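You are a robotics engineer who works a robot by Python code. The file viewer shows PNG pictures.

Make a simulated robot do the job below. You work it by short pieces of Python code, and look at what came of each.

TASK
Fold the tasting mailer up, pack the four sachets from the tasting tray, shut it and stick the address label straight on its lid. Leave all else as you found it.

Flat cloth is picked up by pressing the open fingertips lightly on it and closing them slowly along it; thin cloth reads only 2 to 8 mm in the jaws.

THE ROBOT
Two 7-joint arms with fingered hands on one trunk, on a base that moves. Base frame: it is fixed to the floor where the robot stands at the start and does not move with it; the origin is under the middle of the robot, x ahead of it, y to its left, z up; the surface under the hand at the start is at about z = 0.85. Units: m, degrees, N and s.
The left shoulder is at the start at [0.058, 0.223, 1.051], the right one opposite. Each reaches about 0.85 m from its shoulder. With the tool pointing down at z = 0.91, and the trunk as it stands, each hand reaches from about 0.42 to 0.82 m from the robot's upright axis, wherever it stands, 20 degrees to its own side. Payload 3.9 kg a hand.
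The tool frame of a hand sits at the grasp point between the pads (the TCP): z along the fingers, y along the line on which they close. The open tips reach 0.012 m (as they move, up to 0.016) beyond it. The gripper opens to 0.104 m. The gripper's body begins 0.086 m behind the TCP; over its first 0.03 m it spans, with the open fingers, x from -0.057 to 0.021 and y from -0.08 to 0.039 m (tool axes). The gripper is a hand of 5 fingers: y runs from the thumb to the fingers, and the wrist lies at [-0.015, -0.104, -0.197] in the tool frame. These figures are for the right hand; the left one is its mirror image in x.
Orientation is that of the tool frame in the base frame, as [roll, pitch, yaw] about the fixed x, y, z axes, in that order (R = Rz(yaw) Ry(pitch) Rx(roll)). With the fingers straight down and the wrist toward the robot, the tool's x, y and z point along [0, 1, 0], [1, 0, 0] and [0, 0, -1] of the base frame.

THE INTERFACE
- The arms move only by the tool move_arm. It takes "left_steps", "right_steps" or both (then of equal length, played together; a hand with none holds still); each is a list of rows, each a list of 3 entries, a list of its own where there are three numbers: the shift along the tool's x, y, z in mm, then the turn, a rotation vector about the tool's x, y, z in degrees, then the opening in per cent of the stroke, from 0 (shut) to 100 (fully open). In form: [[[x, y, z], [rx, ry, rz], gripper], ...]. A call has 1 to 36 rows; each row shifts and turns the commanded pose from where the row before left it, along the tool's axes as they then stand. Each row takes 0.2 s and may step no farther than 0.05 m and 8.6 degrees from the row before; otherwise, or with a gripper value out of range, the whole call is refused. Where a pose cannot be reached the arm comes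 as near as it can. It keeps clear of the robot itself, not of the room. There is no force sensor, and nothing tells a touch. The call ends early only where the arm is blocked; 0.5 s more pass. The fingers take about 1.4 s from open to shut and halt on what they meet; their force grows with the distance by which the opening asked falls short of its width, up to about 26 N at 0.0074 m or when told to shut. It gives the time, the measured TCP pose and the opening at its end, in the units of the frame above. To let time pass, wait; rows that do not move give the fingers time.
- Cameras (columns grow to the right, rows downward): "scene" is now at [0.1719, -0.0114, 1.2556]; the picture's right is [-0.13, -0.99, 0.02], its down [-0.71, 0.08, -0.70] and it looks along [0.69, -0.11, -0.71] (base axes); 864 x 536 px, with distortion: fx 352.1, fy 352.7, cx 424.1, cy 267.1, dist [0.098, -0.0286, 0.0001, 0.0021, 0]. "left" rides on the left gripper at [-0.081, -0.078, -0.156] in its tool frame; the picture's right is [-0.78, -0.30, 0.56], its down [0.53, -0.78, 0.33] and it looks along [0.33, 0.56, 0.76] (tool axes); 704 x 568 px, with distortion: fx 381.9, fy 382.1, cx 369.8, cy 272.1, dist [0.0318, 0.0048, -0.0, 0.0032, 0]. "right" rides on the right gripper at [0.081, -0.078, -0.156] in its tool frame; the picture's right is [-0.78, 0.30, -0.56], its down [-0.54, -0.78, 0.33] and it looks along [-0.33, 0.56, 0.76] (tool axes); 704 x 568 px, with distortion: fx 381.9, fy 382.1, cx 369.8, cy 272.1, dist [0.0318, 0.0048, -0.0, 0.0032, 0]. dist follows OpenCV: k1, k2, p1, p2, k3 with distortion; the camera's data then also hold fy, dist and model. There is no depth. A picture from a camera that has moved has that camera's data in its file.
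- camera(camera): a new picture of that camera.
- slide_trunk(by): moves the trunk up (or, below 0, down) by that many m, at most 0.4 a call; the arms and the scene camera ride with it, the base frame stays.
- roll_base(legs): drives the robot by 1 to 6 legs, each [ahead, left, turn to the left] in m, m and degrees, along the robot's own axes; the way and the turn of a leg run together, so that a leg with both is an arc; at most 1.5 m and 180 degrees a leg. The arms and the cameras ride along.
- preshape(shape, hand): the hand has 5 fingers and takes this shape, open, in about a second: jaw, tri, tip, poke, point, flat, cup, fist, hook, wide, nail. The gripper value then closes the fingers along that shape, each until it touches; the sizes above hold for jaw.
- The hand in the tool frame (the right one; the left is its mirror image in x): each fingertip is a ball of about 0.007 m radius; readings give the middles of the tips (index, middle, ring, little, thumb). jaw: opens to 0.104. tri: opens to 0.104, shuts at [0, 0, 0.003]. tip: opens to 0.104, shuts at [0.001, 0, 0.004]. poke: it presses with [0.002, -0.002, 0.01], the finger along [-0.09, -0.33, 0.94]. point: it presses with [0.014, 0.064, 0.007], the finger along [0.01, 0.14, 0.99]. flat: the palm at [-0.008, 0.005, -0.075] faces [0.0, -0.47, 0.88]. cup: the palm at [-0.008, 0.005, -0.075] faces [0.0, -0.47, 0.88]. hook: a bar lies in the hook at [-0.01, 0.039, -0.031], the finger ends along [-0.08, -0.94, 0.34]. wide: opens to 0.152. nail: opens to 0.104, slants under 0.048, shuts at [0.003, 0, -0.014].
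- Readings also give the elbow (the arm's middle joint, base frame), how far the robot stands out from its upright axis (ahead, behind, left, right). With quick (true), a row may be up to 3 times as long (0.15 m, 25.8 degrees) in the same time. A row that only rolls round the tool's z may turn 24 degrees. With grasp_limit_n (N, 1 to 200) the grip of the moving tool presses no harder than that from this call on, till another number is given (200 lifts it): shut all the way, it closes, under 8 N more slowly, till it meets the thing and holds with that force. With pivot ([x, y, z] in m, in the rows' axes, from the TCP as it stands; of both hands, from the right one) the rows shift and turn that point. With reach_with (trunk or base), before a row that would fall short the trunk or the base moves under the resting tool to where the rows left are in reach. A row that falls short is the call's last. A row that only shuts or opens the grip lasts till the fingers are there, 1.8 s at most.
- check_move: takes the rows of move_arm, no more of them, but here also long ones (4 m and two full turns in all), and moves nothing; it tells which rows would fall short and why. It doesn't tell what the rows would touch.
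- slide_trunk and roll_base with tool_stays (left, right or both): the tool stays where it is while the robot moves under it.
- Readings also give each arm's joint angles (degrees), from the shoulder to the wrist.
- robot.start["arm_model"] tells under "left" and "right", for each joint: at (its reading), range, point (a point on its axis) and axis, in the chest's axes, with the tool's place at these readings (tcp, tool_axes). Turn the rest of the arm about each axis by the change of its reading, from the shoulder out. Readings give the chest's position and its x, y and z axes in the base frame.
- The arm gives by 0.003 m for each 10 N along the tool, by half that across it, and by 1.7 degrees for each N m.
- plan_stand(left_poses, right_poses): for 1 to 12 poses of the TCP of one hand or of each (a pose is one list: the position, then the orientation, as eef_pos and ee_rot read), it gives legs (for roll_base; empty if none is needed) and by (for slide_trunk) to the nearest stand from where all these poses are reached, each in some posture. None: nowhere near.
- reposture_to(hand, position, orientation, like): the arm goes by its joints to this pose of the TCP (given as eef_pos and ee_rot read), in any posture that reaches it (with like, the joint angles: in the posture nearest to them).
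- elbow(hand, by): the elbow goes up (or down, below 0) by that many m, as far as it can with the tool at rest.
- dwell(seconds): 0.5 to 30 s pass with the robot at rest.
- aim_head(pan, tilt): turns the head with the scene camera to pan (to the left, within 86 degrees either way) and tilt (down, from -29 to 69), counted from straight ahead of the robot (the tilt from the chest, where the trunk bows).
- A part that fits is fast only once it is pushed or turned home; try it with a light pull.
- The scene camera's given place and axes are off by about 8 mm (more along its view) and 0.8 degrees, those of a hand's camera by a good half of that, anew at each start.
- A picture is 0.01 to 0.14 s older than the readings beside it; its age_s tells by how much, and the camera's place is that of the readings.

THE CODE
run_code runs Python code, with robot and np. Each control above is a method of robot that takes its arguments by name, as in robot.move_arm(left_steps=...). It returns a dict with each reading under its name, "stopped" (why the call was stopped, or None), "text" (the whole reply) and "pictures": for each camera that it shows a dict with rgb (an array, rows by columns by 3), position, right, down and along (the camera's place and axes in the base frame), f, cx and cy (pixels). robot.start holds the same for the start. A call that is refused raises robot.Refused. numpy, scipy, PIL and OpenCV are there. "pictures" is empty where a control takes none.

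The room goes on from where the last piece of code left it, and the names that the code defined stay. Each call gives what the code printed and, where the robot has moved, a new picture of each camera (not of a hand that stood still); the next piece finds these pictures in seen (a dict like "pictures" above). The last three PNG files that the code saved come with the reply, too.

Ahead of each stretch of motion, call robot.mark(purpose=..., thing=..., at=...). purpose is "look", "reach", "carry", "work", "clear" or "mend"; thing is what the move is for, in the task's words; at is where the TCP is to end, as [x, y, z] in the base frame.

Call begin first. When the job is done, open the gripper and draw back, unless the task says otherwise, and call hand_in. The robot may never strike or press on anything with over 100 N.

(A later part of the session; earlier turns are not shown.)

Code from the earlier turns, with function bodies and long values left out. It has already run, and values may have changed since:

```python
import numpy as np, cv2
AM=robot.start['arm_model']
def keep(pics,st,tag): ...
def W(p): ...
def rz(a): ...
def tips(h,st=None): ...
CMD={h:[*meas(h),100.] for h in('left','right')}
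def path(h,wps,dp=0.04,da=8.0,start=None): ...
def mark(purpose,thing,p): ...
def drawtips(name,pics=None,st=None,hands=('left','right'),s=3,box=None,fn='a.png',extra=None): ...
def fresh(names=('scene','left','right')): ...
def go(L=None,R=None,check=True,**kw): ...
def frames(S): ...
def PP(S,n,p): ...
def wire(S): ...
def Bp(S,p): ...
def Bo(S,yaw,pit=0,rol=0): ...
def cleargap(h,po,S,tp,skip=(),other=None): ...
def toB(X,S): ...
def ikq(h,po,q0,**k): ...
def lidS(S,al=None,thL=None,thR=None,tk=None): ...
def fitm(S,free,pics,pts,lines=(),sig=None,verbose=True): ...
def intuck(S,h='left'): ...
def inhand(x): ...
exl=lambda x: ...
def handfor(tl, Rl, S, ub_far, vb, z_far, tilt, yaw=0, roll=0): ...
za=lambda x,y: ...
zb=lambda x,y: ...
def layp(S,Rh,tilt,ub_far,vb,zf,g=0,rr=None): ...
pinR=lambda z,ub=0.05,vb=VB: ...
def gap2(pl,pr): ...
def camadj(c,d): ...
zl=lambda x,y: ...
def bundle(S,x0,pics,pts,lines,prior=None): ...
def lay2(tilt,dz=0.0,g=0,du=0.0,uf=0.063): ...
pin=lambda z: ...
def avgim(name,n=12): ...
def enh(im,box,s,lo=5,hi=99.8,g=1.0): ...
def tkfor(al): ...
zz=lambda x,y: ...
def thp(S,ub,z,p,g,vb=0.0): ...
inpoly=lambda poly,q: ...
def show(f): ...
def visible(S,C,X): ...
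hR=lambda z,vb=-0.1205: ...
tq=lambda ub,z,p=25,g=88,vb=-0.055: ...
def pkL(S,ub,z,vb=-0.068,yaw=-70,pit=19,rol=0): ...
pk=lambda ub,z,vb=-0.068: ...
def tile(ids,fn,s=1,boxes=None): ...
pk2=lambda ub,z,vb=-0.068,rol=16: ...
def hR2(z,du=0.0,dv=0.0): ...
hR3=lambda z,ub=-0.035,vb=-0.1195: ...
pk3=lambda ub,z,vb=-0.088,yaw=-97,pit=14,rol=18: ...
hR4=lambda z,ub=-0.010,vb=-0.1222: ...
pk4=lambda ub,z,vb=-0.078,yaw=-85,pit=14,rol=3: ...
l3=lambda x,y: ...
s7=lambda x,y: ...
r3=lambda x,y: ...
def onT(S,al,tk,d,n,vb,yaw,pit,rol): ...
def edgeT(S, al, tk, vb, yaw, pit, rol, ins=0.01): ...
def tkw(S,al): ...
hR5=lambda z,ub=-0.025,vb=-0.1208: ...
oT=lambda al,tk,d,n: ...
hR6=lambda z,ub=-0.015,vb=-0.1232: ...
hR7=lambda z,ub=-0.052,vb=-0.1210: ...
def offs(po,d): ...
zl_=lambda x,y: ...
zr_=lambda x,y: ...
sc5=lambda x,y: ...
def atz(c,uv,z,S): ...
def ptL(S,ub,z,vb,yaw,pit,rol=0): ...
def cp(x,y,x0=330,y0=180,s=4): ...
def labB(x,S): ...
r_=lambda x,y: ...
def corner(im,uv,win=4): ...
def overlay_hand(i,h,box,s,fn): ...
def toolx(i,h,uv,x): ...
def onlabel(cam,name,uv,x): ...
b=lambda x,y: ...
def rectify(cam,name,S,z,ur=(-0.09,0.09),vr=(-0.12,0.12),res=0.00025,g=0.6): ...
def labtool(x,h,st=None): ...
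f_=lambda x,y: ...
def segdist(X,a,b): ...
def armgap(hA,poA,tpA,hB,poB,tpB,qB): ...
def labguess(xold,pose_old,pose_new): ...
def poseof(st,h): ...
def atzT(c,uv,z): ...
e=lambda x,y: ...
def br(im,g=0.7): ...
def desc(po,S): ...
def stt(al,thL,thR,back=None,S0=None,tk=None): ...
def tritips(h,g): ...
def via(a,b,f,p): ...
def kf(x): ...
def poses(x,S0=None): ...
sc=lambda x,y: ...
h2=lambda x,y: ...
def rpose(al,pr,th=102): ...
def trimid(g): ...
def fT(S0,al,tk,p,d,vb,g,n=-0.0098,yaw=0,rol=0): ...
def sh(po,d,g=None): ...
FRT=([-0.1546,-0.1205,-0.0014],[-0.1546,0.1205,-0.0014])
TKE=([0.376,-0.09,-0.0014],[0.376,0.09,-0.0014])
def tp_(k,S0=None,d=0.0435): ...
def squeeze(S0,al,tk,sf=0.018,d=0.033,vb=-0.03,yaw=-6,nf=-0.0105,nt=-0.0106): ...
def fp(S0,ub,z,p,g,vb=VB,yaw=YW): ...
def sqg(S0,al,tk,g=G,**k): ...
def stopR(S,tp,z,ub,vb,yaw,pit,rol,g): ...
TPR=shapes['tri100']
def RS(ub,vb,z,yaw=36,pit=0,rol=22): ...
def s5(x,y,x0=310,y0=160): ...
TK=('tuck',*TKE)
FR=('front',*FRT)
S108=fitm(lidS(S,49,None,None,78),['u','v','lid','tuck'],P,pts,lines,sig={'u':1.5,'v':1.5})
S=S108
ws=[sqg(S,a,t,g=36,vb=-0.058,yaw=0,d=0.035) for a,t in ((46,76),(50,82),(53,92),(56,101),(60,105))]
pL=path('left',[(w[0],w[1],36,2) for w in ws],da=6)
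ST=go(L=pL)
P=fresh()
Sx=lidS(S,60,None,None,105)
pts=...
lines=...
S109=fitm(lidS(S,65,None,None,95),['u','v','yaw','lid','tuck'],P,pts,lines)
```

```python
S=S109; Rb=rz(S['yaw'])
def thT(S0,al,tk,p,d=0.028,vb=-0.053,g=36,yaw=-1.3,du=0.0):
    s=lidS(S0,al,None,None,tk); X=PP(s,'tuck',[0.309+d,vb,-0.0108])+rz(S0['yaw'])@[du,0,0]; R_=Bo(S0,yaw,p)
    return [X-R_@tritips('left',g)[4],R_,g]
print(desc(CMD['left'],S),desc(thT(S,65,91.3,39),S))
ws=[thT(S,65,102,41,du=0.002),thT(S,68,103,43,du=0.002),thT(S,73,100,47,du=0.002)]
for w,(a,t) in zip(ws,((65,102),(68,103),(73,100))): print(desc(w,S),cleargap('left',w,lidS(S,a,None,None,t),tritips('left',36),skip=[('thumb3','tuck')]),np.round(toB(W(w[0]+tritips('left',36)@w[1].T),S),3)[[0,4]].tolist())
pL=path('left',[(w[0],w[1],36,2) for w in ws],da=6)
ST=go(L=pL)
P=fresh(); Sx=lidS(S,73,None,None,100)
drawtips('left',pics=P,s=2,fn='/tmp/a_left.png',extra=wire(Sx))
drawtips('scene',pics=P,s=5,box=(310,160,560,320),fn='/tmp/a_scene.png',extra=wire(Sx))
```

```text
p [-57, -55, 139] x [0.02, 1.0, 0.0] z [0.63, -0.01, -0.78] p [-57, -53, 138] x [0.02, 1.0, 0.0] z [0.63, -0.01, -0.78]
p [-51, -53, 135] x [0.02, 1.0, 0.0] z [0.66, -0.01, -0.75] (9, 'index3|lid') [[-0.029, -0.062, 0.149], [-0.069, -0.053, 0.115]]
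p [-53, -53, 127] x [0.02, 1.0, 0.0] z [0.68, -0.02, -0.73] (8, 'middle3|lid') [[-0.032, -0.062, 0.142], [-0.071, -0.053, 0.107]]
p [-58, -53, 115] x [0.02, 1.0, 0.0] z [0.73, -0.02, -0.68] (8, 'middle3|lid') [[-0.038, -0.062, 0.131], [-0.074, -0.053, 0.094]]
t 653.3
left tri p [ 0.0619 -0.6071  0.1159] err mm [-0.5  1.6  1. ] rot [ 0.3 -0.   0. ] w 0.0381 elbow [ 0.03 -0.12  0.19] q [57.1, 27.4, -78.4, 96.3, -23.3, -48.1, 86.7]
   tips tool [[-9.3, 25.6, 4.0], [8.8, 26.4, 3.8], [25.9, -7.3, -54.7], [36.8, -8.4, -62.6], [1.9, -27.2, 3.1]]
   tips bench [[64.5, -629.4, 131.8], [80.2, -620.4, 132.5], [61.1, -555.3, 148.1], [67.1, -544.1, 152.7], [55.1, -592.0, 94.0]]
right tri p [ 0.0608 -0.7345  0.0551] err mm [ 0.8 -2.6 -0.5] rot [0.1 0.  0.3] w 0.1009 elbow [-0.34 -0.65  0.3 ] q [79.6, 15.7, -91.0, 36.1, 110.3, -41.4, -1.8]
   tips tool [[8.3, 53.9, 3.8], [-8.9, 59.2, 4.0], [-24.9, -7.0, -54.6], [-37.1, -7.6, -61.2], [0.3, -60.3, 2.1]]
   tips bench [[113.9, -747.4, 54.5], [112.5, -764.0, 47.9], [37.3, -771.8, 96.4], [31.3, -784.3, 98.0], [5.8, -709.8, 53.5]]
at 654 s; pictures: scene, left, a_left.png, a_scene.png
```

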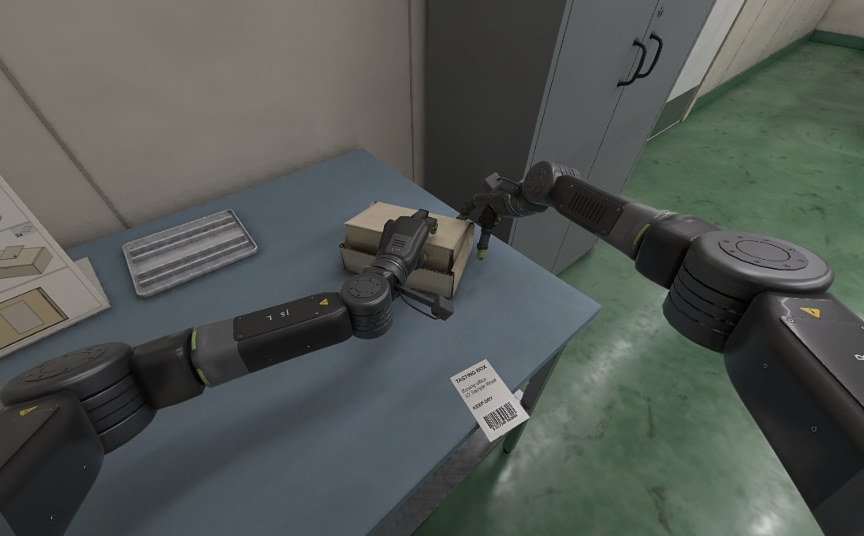

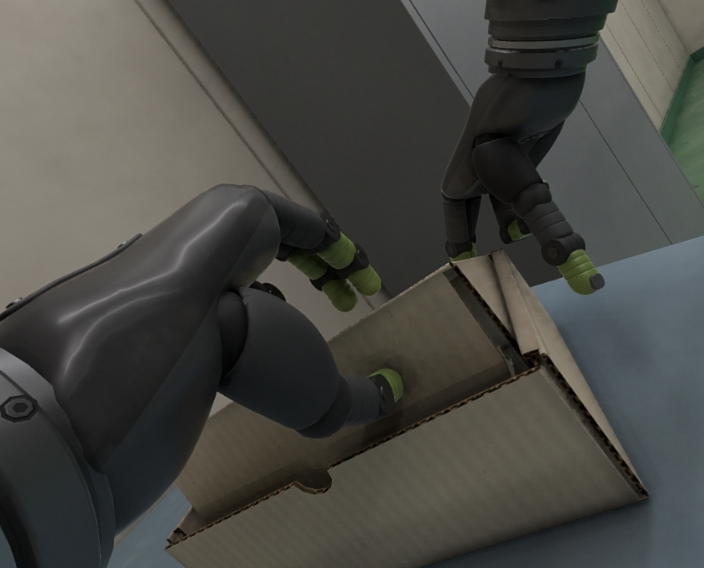

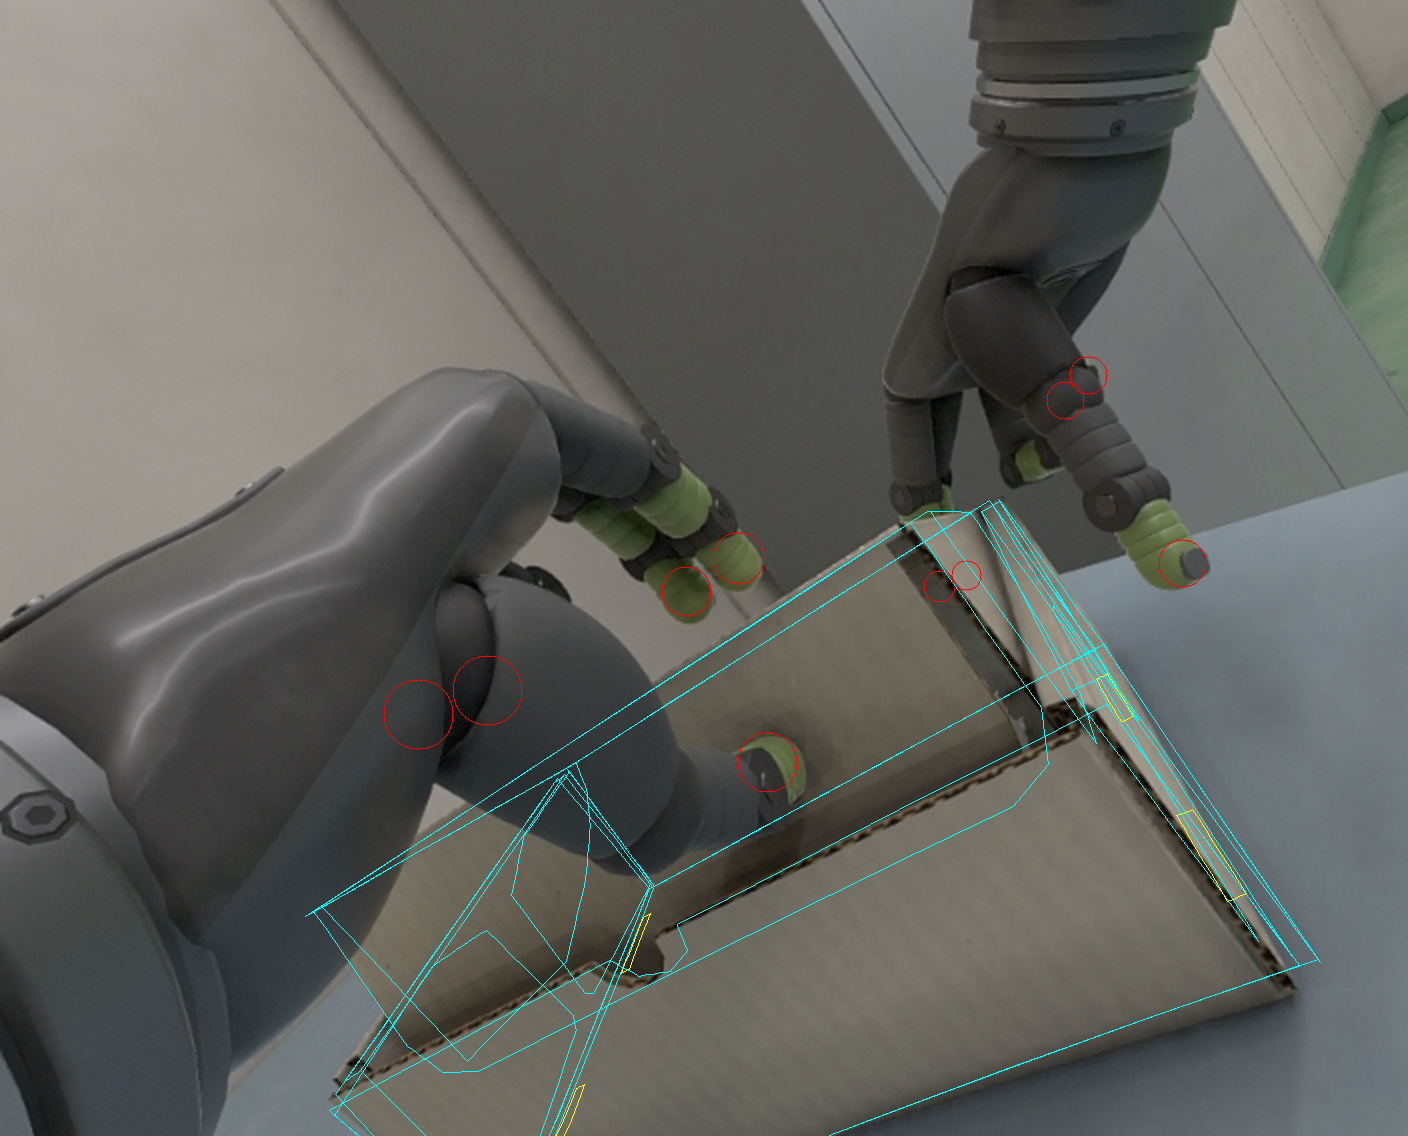

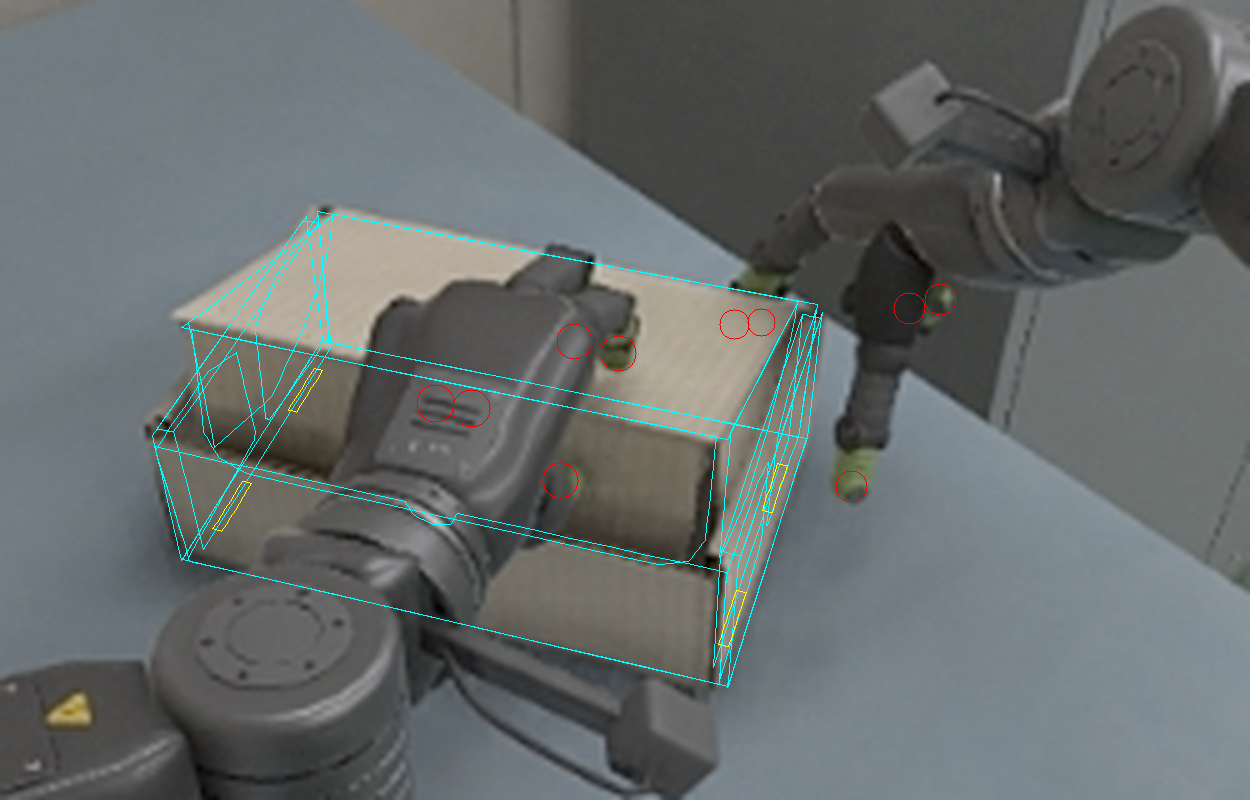

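```python
keep(P,ST,'sq2')
pts=[('left','lid',[0.309,-0.112,-0.002],h2(900,523)),('scene','lid',[0.309,0.112,-0.002],s5(172,317)),('scene','lid',[0.309,-0.112,-0.002],s5(722,441)),
     ('left','front',[-0.0797,-0.1205,-0.002],h2(1292,995)),('left','front',[-0.1546,-0.1205,-0.0014],h2(1080,730)),('left','front',[-0.1546,0.1205,-0.0014],h2(333,1093)),
     ('scene','front',[-0.1546,0.1205,-0.0014],s5(146,434))]
lines=[('left',*FR,h2(500,1012)),('left',*FR,h2(850,845)),('left',*FR,h2(1000,770))]
S110=fitm(lidS(S,73,None,None,100),['u','v','yaw','lid','front'],P,pts,lines,sig={'front':2})
S=S110; Rb=rz(S['yaw'])
print(S['lid']-90+S['back'], np.round(toB(W([S['u'],S['v'],0]),S109),4))
print(desc(CMD['left'],S)); print(np.round(toB(W(tips('left')),S),4)[[0,1,4]]); print(np.round(toB(W(tips('right')),S),4)[[0,4]])
def alof(S0,ub,z):
    f=lambda a: (lambda R_,t:((Bp(S0,[ub,0,z])-t)@R_)[2]+0.0098)(*frames(lidS(S0,a))['lid'])
    from scipy.optimize import brentq
    return brentq(f,30,110)
for ub,z,p in ((-0.043,0.121,36),(-0.05,0.113,26),(-0.055,0.103,20),(-0.057,0.092,20),(-0.057,0.083,20),(-0.057,0.078,20)):
    po=fp(S,ub,z,p,36,-0.05,0); a=alof(S,ub,z)
    print(ub,z,p,round(a,1),cleargap('left',po,lidS(S,min(a,91.5),None,None,92),tritips('left',36),skip=[('index3','lid'),('middle3','lid'),('index3','tuck'),('middle3','tuck')]),np.round(toB(W(po[0]+po[1]@tritips('left',36)[4]),S),3),armgap('left',po,tritips('left',36),'right',CMD['right'],TPR,ST['right_joint angles']))
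```

```text
[2.7, -0.3, 1.2, -0.7, -1.7, -0.3, -2.8, 2.1, 2.0, -0.1, -0.8, 1.9, 0.5, 0.1, -0.1, -2.0, -0.4]
{'u': (0.1409, 0.8), 'v': (-0.6292, 1.2), 'yaw': (-60.1, 0.4), 'lid': (77.6, 0.4), 'front': (85.6, 0.9)}
73.21267639179477 [0.0012 0.0021 0.    ]
p [-57, -58, 115] x [-0.02, 1.0, 0.0] z [0.73, 0.01, -0.68]
[[-0.0379 -0.0664  0.1318]
 [-0.0378 -0.0483  0.1325]
 [-0.075  -0.0559  0.094 ]]
[[ 0.089  -0.0823  0.0545]
 [ 0.0026 -0.1574  0.0535]]
-0.043 0.121 36 74.4 (6, 'thumb3|tuck') [-0.086 -0.05   0.091] ((92, np.str_('index1'), np.str_('camera')), (162, np.str_('index1')))
-0.05 0.113 26 78.3 (10, 'thumb3|front') [-0.098 -0.05   0.091] ((90, np.str_('palm'), np.str_('camera')), (163, np.str_('camera')))
-0.055 0.103 20 82.6 (12, 'thumb3|front') [-0.105 -0.05   0.086] ((90, np.str_('palm'), np.str_('camera')), (158, np.str_('camera')))
-0.057 0.092 20 87.1 (11, 'thumb3|front') [-0.107 -0.05   0.075] ((97, np.str_('palm'), np.str_('camera')), (161, np.str_('camera')))
-0.057 0.083 20 90.7 (11, 'thumb3|front') [-0.107 -0.05   0.066] ((101, np.str_('palm'), np.str_('camera')), (162, np.str_('camera')))
-0.057 0.078 20 92.7 (11, 'middle2|lid') [-0.107 -0.05   0.061] ((102, np.str_('index3'), np.str_('thumb3')), (163, np.str_('camera')))
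at 654 s; pictures: none, as the robot has not moved
```

```python
mark('work','mailer lid (press shut)',fp(S,-0.057,0.079,20,36,-0.05,0)[0])
ws=[fp(S,ub,z,p,36,vb,0) for ub,z,p,vb in ((-0.041,0.121,39,-0.056),(-0.049,0.112,27,-0.054),(-0.054,0.102,20,-0.053),(-0.057,0.090,20,-0.053),(-0.057,0.0795,20,-0.053))]
pL=path('left',[(w[0],w[1],36,n) for w,n in zip(ws,(2,2,1,2,2))],da=7)
ST=go(L=pL)
print(np.round(toB(W(tips('left')),S),4)[[0,1,4]])
P=fresh(); Sx=lidS(S,91.5,None,None,90)
drawtips('left',pics=P,s=2,fn='/tmp/a_left.png',extra=wire(Sx))
drawtips('right',pics=P,s=2,fn='/tmp/a_right.png',extra=wire(Sx))
drawtips('scene',pics=P,s=5,box=(310,160,560,320),fn='/tmp/a_scene.png',extra=wire(Sx))
```

```text
t 656.2
left tri p [ 0.0545 -0.5853  0.0768] err mm [ 0.9 -1.1  2.5] rot [-0.4  0.1 -0.1] w 0.0373 elbow [ 0.06 -0.14  0.25] q [70.2, 27.5, -86.0, 94.2, 19.4, -52.6, 68.0]
   tips tool [[-9.3, 25.6, 4.0], [8.6, 25.3, 2.9], [25.9, -7.3, -54.7], [36.8, -8.4, -62.6], [0.4, -25.9, 2.6]]
   tips bench [[59.2, -611.9, 82.0], [74.4, -602.4, 82.9], [64.0, -549.9, 125.5], [71.5, -541.1, 132.5], [43.2, -564.8, 65.3]]
right tri p [ 0.0608 -0.7328  0.0554] err mm [ 0.9 -0.8 -0.2] rot [ 0.  -0.1  0.2] w 0.103 elbow [-0.34 -0.65  0.3 ] q [79.4, 15.6, -90.9, 36.1, 110.4, -41.4, -2.2]
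   tips tool [[8.3, 53.9, 3.8], [-8.9, 59.2, 4.0], [-24.9, -7.0, -54.6], [-37.1, -7.6, -61.2], [0.3, -60.3, 2.1]]
   tips bench [[114.0, -745.6, 54.9], [112.6, -762.3, 48.3], [37.4, -770.0, 96.8], [31.4, -782.5, 98.4], [5.8, -708.1, 53.7]]
[[-0.0557 -0.0623  0.082 ]
 [-0.0564 -0.0444  0.0829]
 [-0.1045 -0.0527  0.0653]]
at 656 s; pictures: scene, left, a_left.png, a_right.png, a_scene.png
```

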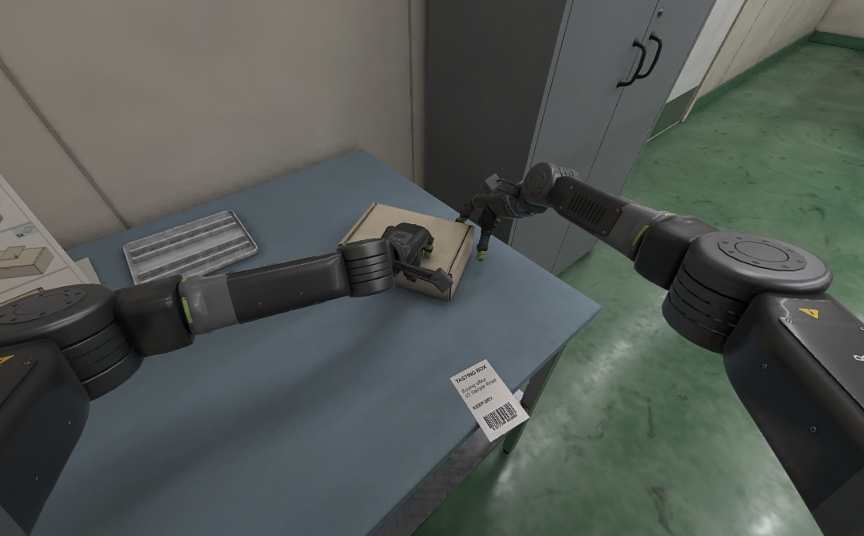

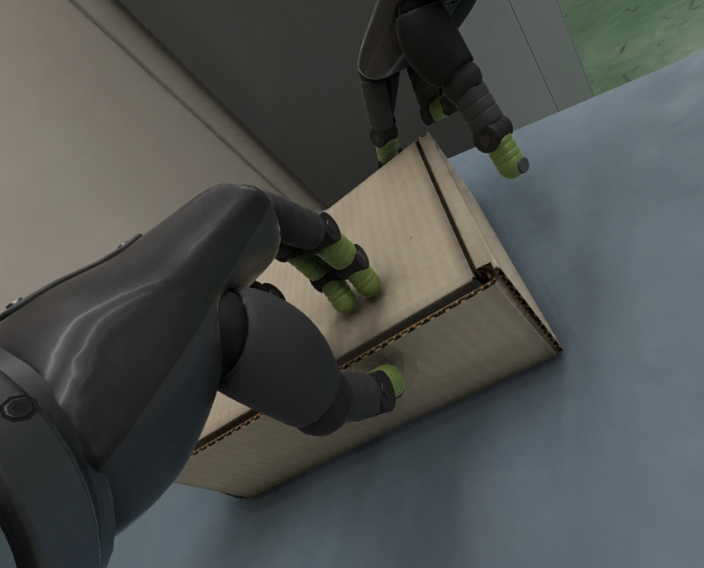

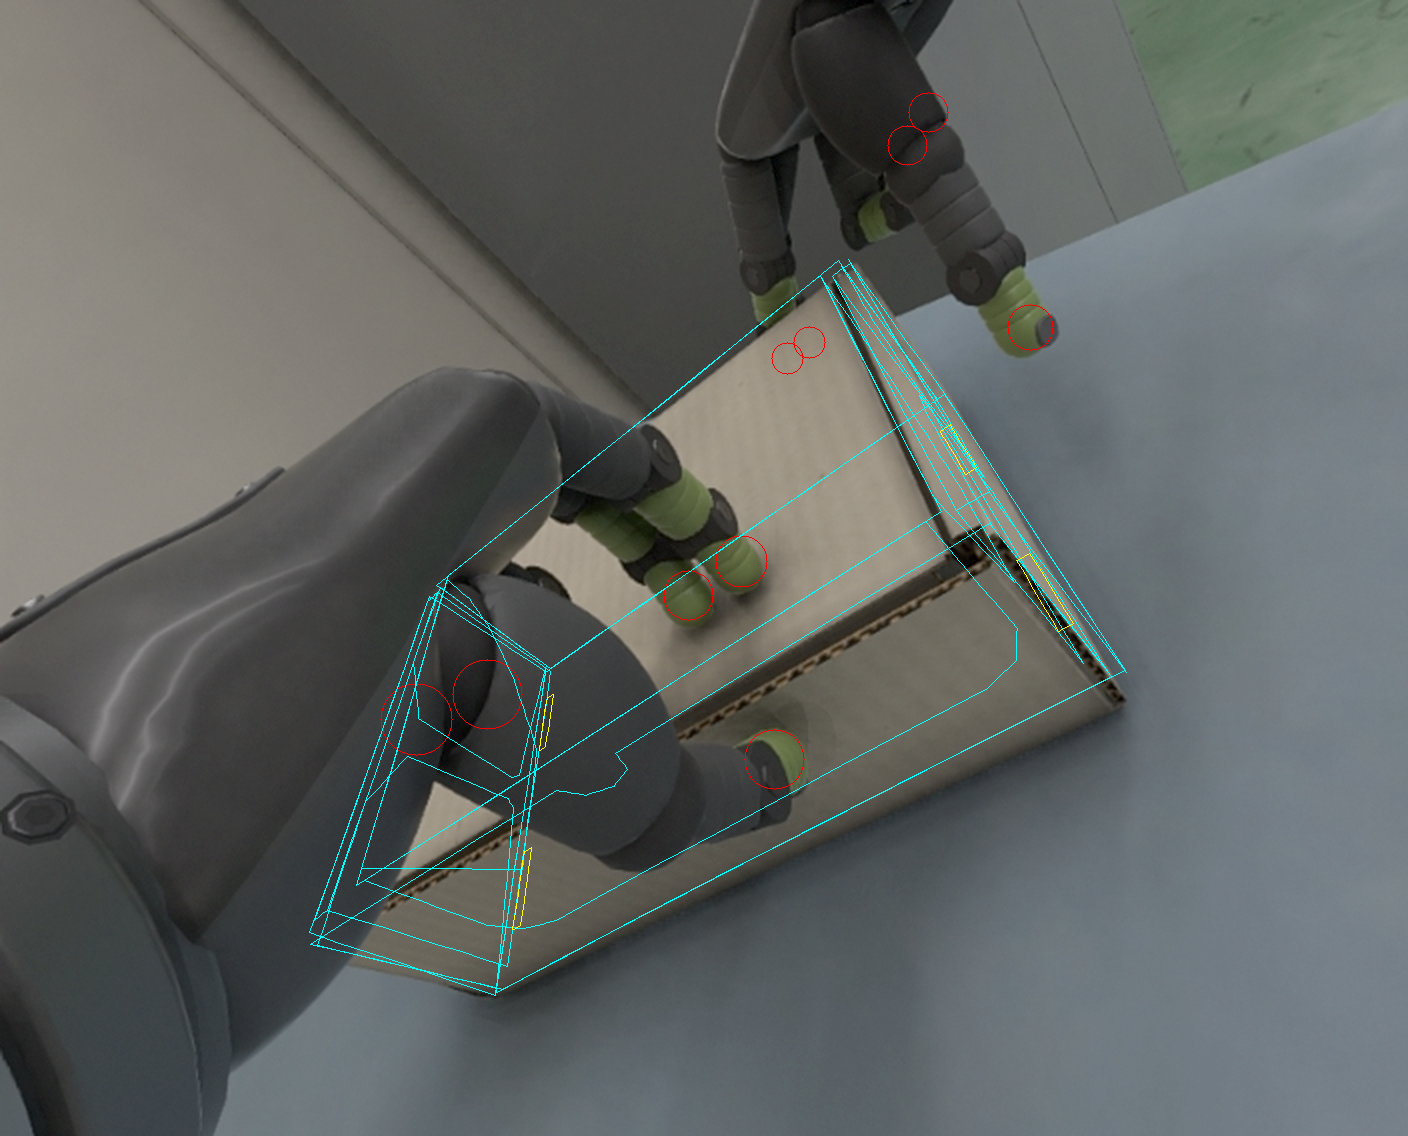

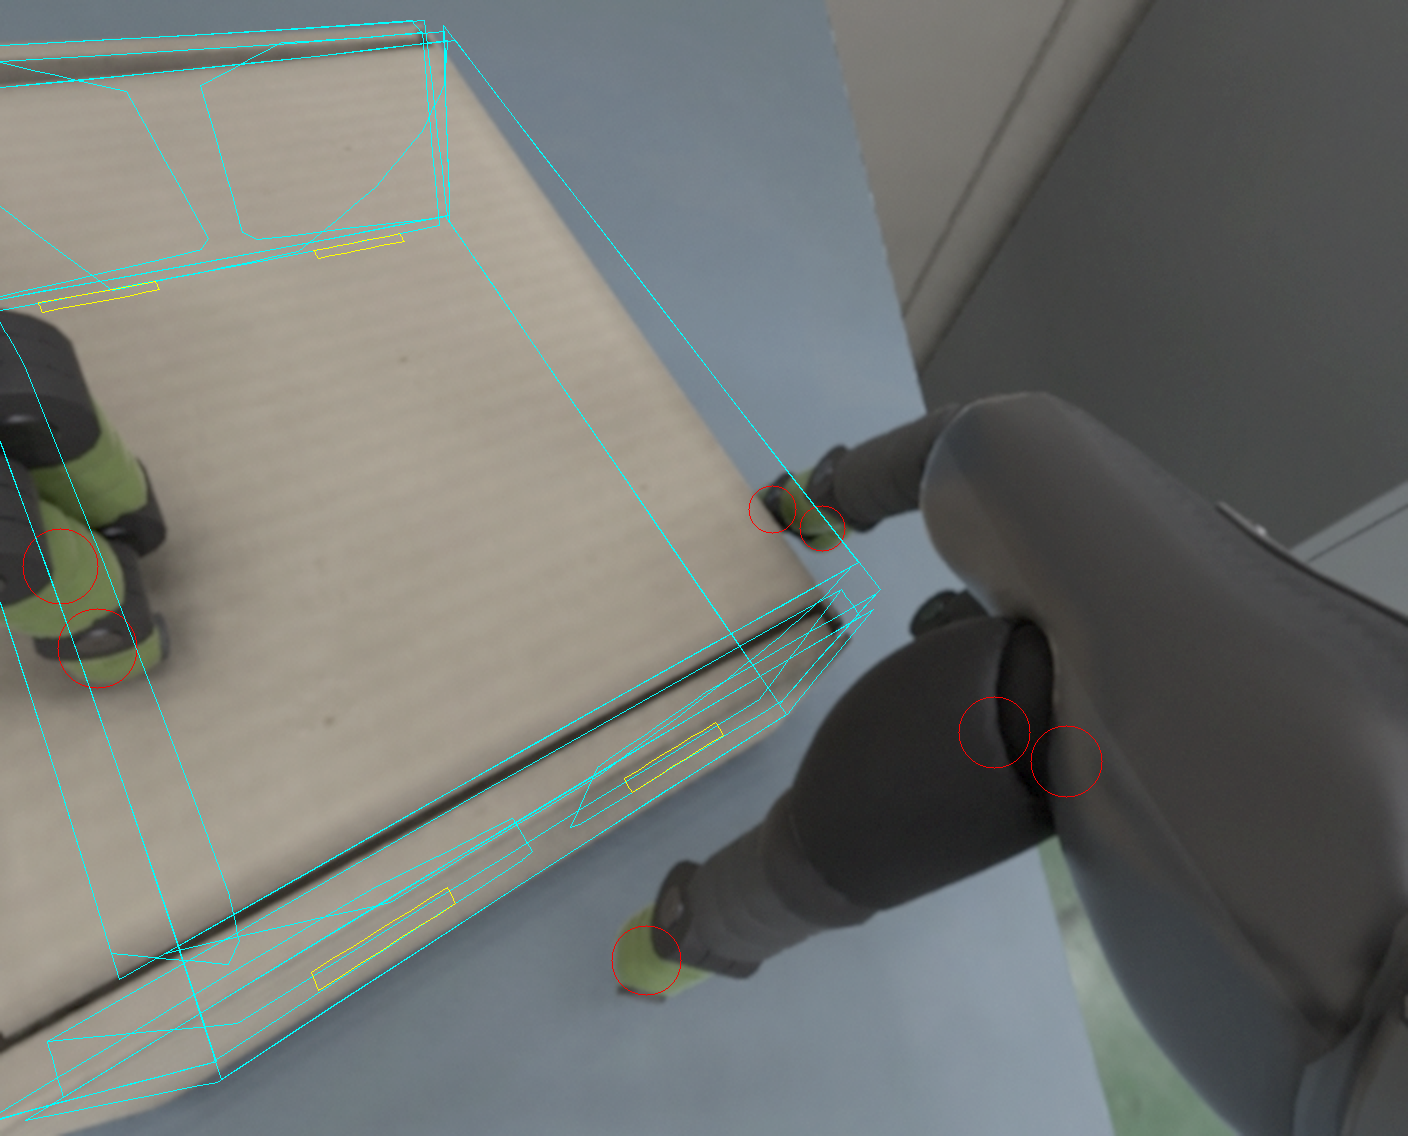

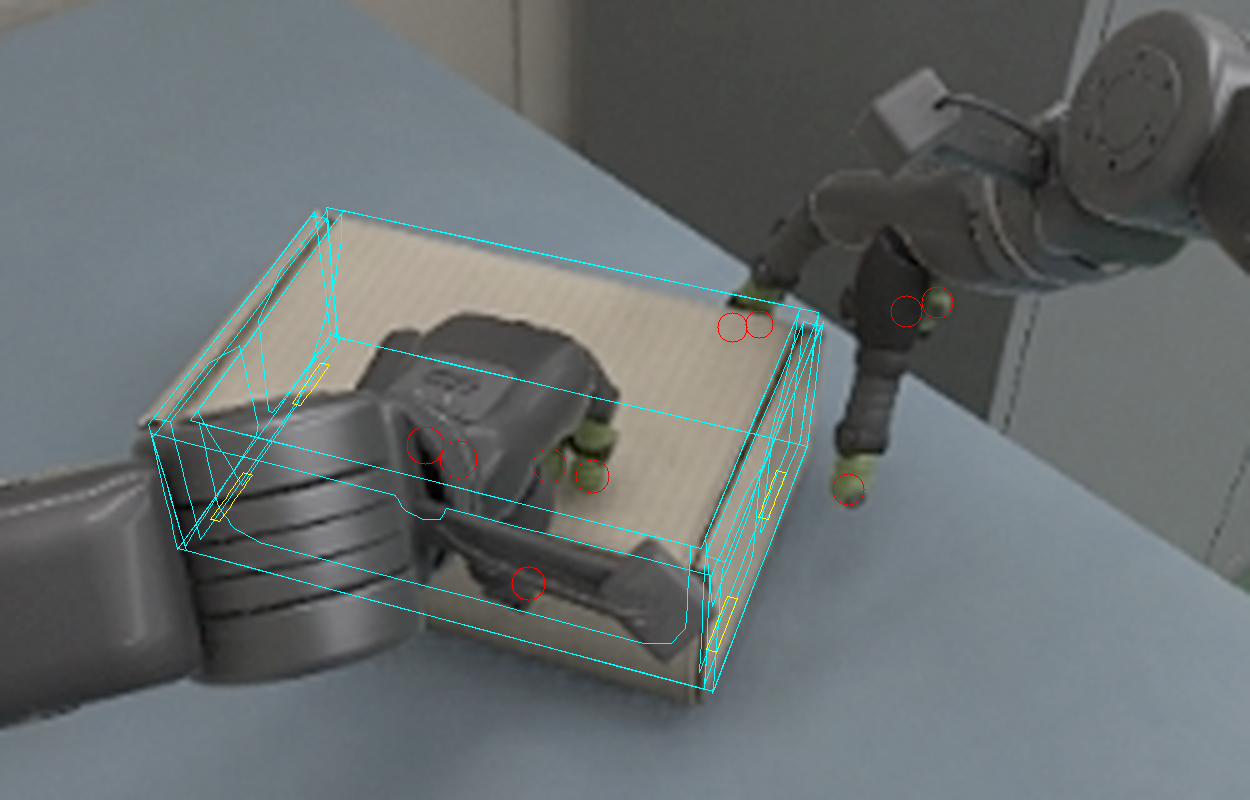

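```python
keep(P,ST,'shut2')
pts=[('left','lid',[0.309,-0.112,-0.002],h2(947,552)),('left','lid',[0.1545,-0.112,-0.002],h2(826,283)),('right','lid',[0.1545,-0.112,-0.002],h2(820,598)),('right','lid',[0.1545,0.112,-0.002],h2(447,50)),
     ('left','front',[-0.0797,-0.1205,-0.002],h2(1122,707)),('left','front',[-0.1546,-0.1205,-0.0014],h2(992,562)),
     ('scene','front',[-0.0797,-0.1205,-0.002],s5(700,703)),('scene','lid',[0.1545,0.112,-0.002],s5(338,216)),('scene','lid',[0.1545,-0.112,-0.002],s5(802,324))]
lines=[('left',*FR,h2(700,728)),('left',*FR,h2(420,888)),('left',*FR,h2(900,617)),('left','lid',[0.309,-0.112,-0.002],[0.309,0.112,-0.002],h2(700,697)),('left','lid',[0.309,-0.112,-0.002],[0.309,0.112,-0.002],h2(420,870))]
S111=fitm(lidS(S,91,None,None,90),['u','v','yaw','lid','front','back'],P,pts,lines,sig={'front':2,'back':2})
S=S111; Rb=rz(S['yaw']); print(S['lid']-90+S['back'])
qL=ST['left_joint angles']; qP=[59,11,-91,111,29,-72,41]
def place(S0,z=0.095,ub=-0.04,vb=-0.01,rol=8): return [Bp(S0,[ub,vb,z]),Bo(S0,-88,-2,rol),66]
for (u,v,yw) in ((S['u'],S['v'],S['yaw']),(0.14,-0.585,-40),(0.14,-0.585,-25),(0.14,-0.585,-10),(0.08,-0.56,-40),(0.08,-0.56,-25),(0.08,-0.56,-10),(0.03,-0.55,-30),(0.03,-0.55,-12)):
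    s=dict(S,u=u,v=v,yaw=yw); k=ikq('left',place(s),qP)
    print((round(u,3),round(v,3),round(yw)),np.round(k[0]).astype(int).tolist(),round(k[1],1),round(k[4]),np.round(k[2],2))
print(AM['left']['range'])
```

```text
[1.4, 0.7, 2.2, -2.3, 2.6, -2.6, -3.5, -4.9, -0.6, 1.8, 1.9, -0.2, -1.6, 0.5, 1.1, -0.1, -0.5, 0.3, -0.2, -0.4, -0.8, 0.5, -3.3]
{'u': (0.1388, 0.8), 'v': (-0.6263, 1.3), 'yaw': (-62.2, 0.3), 'lid': (91.5, 1.8), 'front': (84.6, 1.0), 'back': (90.7, 1.4)}
92.13853482928549
(np.float64(0.139), np.float64(-0.626), -62) [85, -4, -84, 7, 119, -82, -105] 14.9 5 [-0.03 -0.3   0.33]
(0.14, -0.585, -40) [75, 16, -67, 51, 93, -70, -63] 0.0 39 [ 0.04 -0.2   0.28]
(0.14, -0.585, -25) [74, 18, -67, 59, 83, -63, -41] 0.0 41 [ 0.04 -0.19  0.27]
(0.14, -0.585, -10) [73, 18, -67, 63, 70, -61, -20] 0.0 41 [ 0.04 -0.19  0.27]
(0.08, -0.56, -40) [72, 24, -69, 74, 89, -66, -48] 0.0 47 [ 0.05 -0.16  0.27]
(0.08, -0.56, -25) [72, 25, -71, 79, 78, -62, -26] 0.0 48 [ 0.05 -0.16  0.27]
(0.08, -0.56, -10) [70, 23, -70, 82, 64, -63, -5] 0.0 46 [ 0.05 -0.16  0.26]
(0.03, -0.55, -30) [71, 26, -73, 89, 77, -62, -22] 0.0 49 [ 0.06 -0.15  0.26]
(0.03, -0.55, -12) [69, 23, -71, 92, 60, -65, 3] 0.0 46 [ 0.05 -0.16  0.25]
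[[-66.0, 170.0], [-23.0, 147.0], [-147.0, 147.0], [2.0, 144.0], [-164.0, 164.0], [-115.0, 115.0], [-172.0, 172.0]]
at 656 s; pictures: none, as the robot has not moved
```

```python
print(desc(CMD['left'],S),desc(CMD['right'],S)); 
thR=toB(W(CMD['right'][0]+CMD['right'][1]@TPR[4]),S); ixR=toB(W(CMD['right'][0]+CMD['right'][1]@TPR[0]),S); fL=toB(W(CMD['left'][0]+CMD['left'][1]@trimid(36)),S); print(thR,ixR,fL)
dR=np.array([0.004,(-0.1255-0.0095)-thR[1],0]); RT1=sh(CMD['right'],dR); piv=thR+dR
def turned(S0,th,piv):
    c=Bp(S0,[piv[0],piv[1],0])+rz(S0['yaw']+th)@np.array([-piv[0],-piv[1],0]); return dict(S0,u=c[0],v=c[1],yaw=S0['yaw']+th)
qR=ST['right_joint angles']; print(ikq('right',RT1,qR)[1::3])
wT=[]
for th in (0,6,12,18,24,30,36):
    s=turned(S,th,piv); po=fp(s,fL[0],0.0785,20,36,fL[1],2-th*0.6); wT.append(po)
    k=ikq('left',po,qL)
    print(th,round(s['u'],3),round(s['v'],3),cleargap('left',po,s,tritips('left',36),skip=[(a,b) for a in('index3','middle3','index2','middle2') for b in('lid','tuck')]),cleargap('right',RT1,s,TPR,skip=[('thumb3','outR')]),armgap('left',po,tritips('left',36),'right',RT1,TPR,qR),np.round(k[0]).astype(int).tolist())
```

```text
p [-77, -56, 74] x [-0.04, 1.0, 0.0] z [0.34, 0.01, -0.94] p [57, -119, 56] x [-0.59, 0.72, 0.37] z [-0.24, 0.29, -0.93]
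[ 0.00961344 -0.15637778  0.05374303] [ 0.0966526  -0.07480976  0.056     ] [-0.0515679  -0.05444161  0.0795    ]
(np.float64(0.010845400417672445), 21.23121519485207)
0 0.139 -0.626 (5, 'thumb3|front') (0, 'ring2|outR') ((85, np.str_('index3'), np.str_('thumb3')), (135, np.str_('camera'))) [60, 26, -73, 93, 18, -55, 56]
6 0.13 -0.615 (5, 'thumb3|front') (2, 'thumb2|outR') ((86, np.str_('index3'), np.str_('thumb3')), (126, np.str_('camera'))) [65, 26, -81, 96, 17, -58, 66]
12 0.121 -0.604 (5, 'thumb3|front') (4, 'thumb2|outR') ((86, np.str_('index3'), np.str_('thumb3')), (116, np.str_('camera'))) [60, 24, -74, 97, 13, -64, 64]
18 0.11 -0.595 (5, 'thumb3|front') (4, 'thumb3|earBR') ((86, np.str_('index3'), np.str_('thumb3')), (106, np.str_('camera'))) [60, 22, -75, 99, 11, -68, 67]
24 0.099 -0.587 (4, 'thumb3|front') (4, 'thumb3|earBR') ((87, np.str_('index3'), np.str_('thumb3')), (94, np.str_('camera'))) [63, 21, -80, 99, 11, -71, 74]
30 0.086 -0.58 (3, 'thumb3|front') (4, 'thumb3|earBR') ((87, np.str_('index2'), np.str_('thumb3')), (82, np.str_('camera'))) [62, 19, -80, 100, 9, -76, 75]
36 0.073 -0.574 (2, 'thumb3|front') (4, 'thumb3|earBR') ((87, np.str_('index2'), np.str_('thumb3')), (70, np.str_('camera'))) [57, 15, -75, 99, 4, -80, 72]
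at 656 s; pictures: none, as the robot has not moved
```

```python
RT1=sh(CMD['right'],dR-[0,0.003,0]); piv=thR+dR-[0,0.003,0]; piv[1]=-0.1255-0.0095
wT=[]
for th in (0,4,9,15,21,27,32,35):
    s=turned(S,th,thR+dR); po=fp(s,fL[0],0.0785,20-th*0.1,36,fL[1]-0.003*min(th/9,1),2-th*0.52); wT.append(po)
mark('carry','mailer (turn it square for the label)',wT[-1][0])
pL=path('left',[(w[0],w[1],36,1) for w in wT])
pR=path('right',[(RT1[0],RT1[1],100,2)])
ST=go(L=pL,R=pR)
Sx=turned(S,35,thR+dR)
print(np.round(toB(W(tips('left')),Sx),4)[[0,1,4]])
P=fresh()
drawtips('left',pics=P,s=2,fn='/tmp/a_left.png',extra=wire(Sx))
drawtips('scene',pics=P,s=5,box=(310,160,560,320),fn='/tmp/a_scene.png',extra=wire(Sx))
```

```text
t 658.2
left tri p [-0.0151 -0.5855  0.0759] err mm [ 0.6 -0.4  1. ] rot [-0.6 -0.1 -0.2] w 0.0372 elbow [ 0.03 -0.2   0.23] q [68.0, 15.2, -85.2, 98.0, 14.3, -82.2, 82.5]
   tips tool [[-9.5, 27.3, 4.4], [8.6, 24.3, 4.3], [25.9, -7.3, -54.7], [36.8, -8.4, -62.6], [0.4, -25.9, 2.6]]
   tips bench [[-1.6, -611.2, 79.8], [8.7, -596.0, 78.9], [-14.1, -550.7, 125.9], [-9.0, -540.4, 133.1], [-32.3, -568.8, 65.8]]
right tri p [ 0.0799 -0.7294  0.0558] err mm [ 1.8 -2.5  0.2] rot [ 0.1 -0.1  0.2] w 0.103 elbow [-0.32 -0.63  0.29] q [79.3, 9.7, -88.6, 26.6, 111.6, -43.6, -6.6]
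   tips tool [[8.3, 53.9, 3.8], [-8.9, 59.2, 4.0], [-24.9, -7.0, -54.6], [-37.1, -7.6, -61.2], [0.3, -60.3, 2.1]]
   tips bench [[133.0, -742.2, 55.2], [131.7, -758.9, 48.6], [56.5, -766.7, 97.2], [50.6, -779.1, 98.8], [24.8, -704.8, 54.2]]
[[-0.0519 -0.0672  0.0798]
 [-0.0497 -0.049   0.0789]
 [-0.0986 -0.0436  0.0658]]
at 658 s; pictures: scene, right, left, a_left.png, a_scene.png
```

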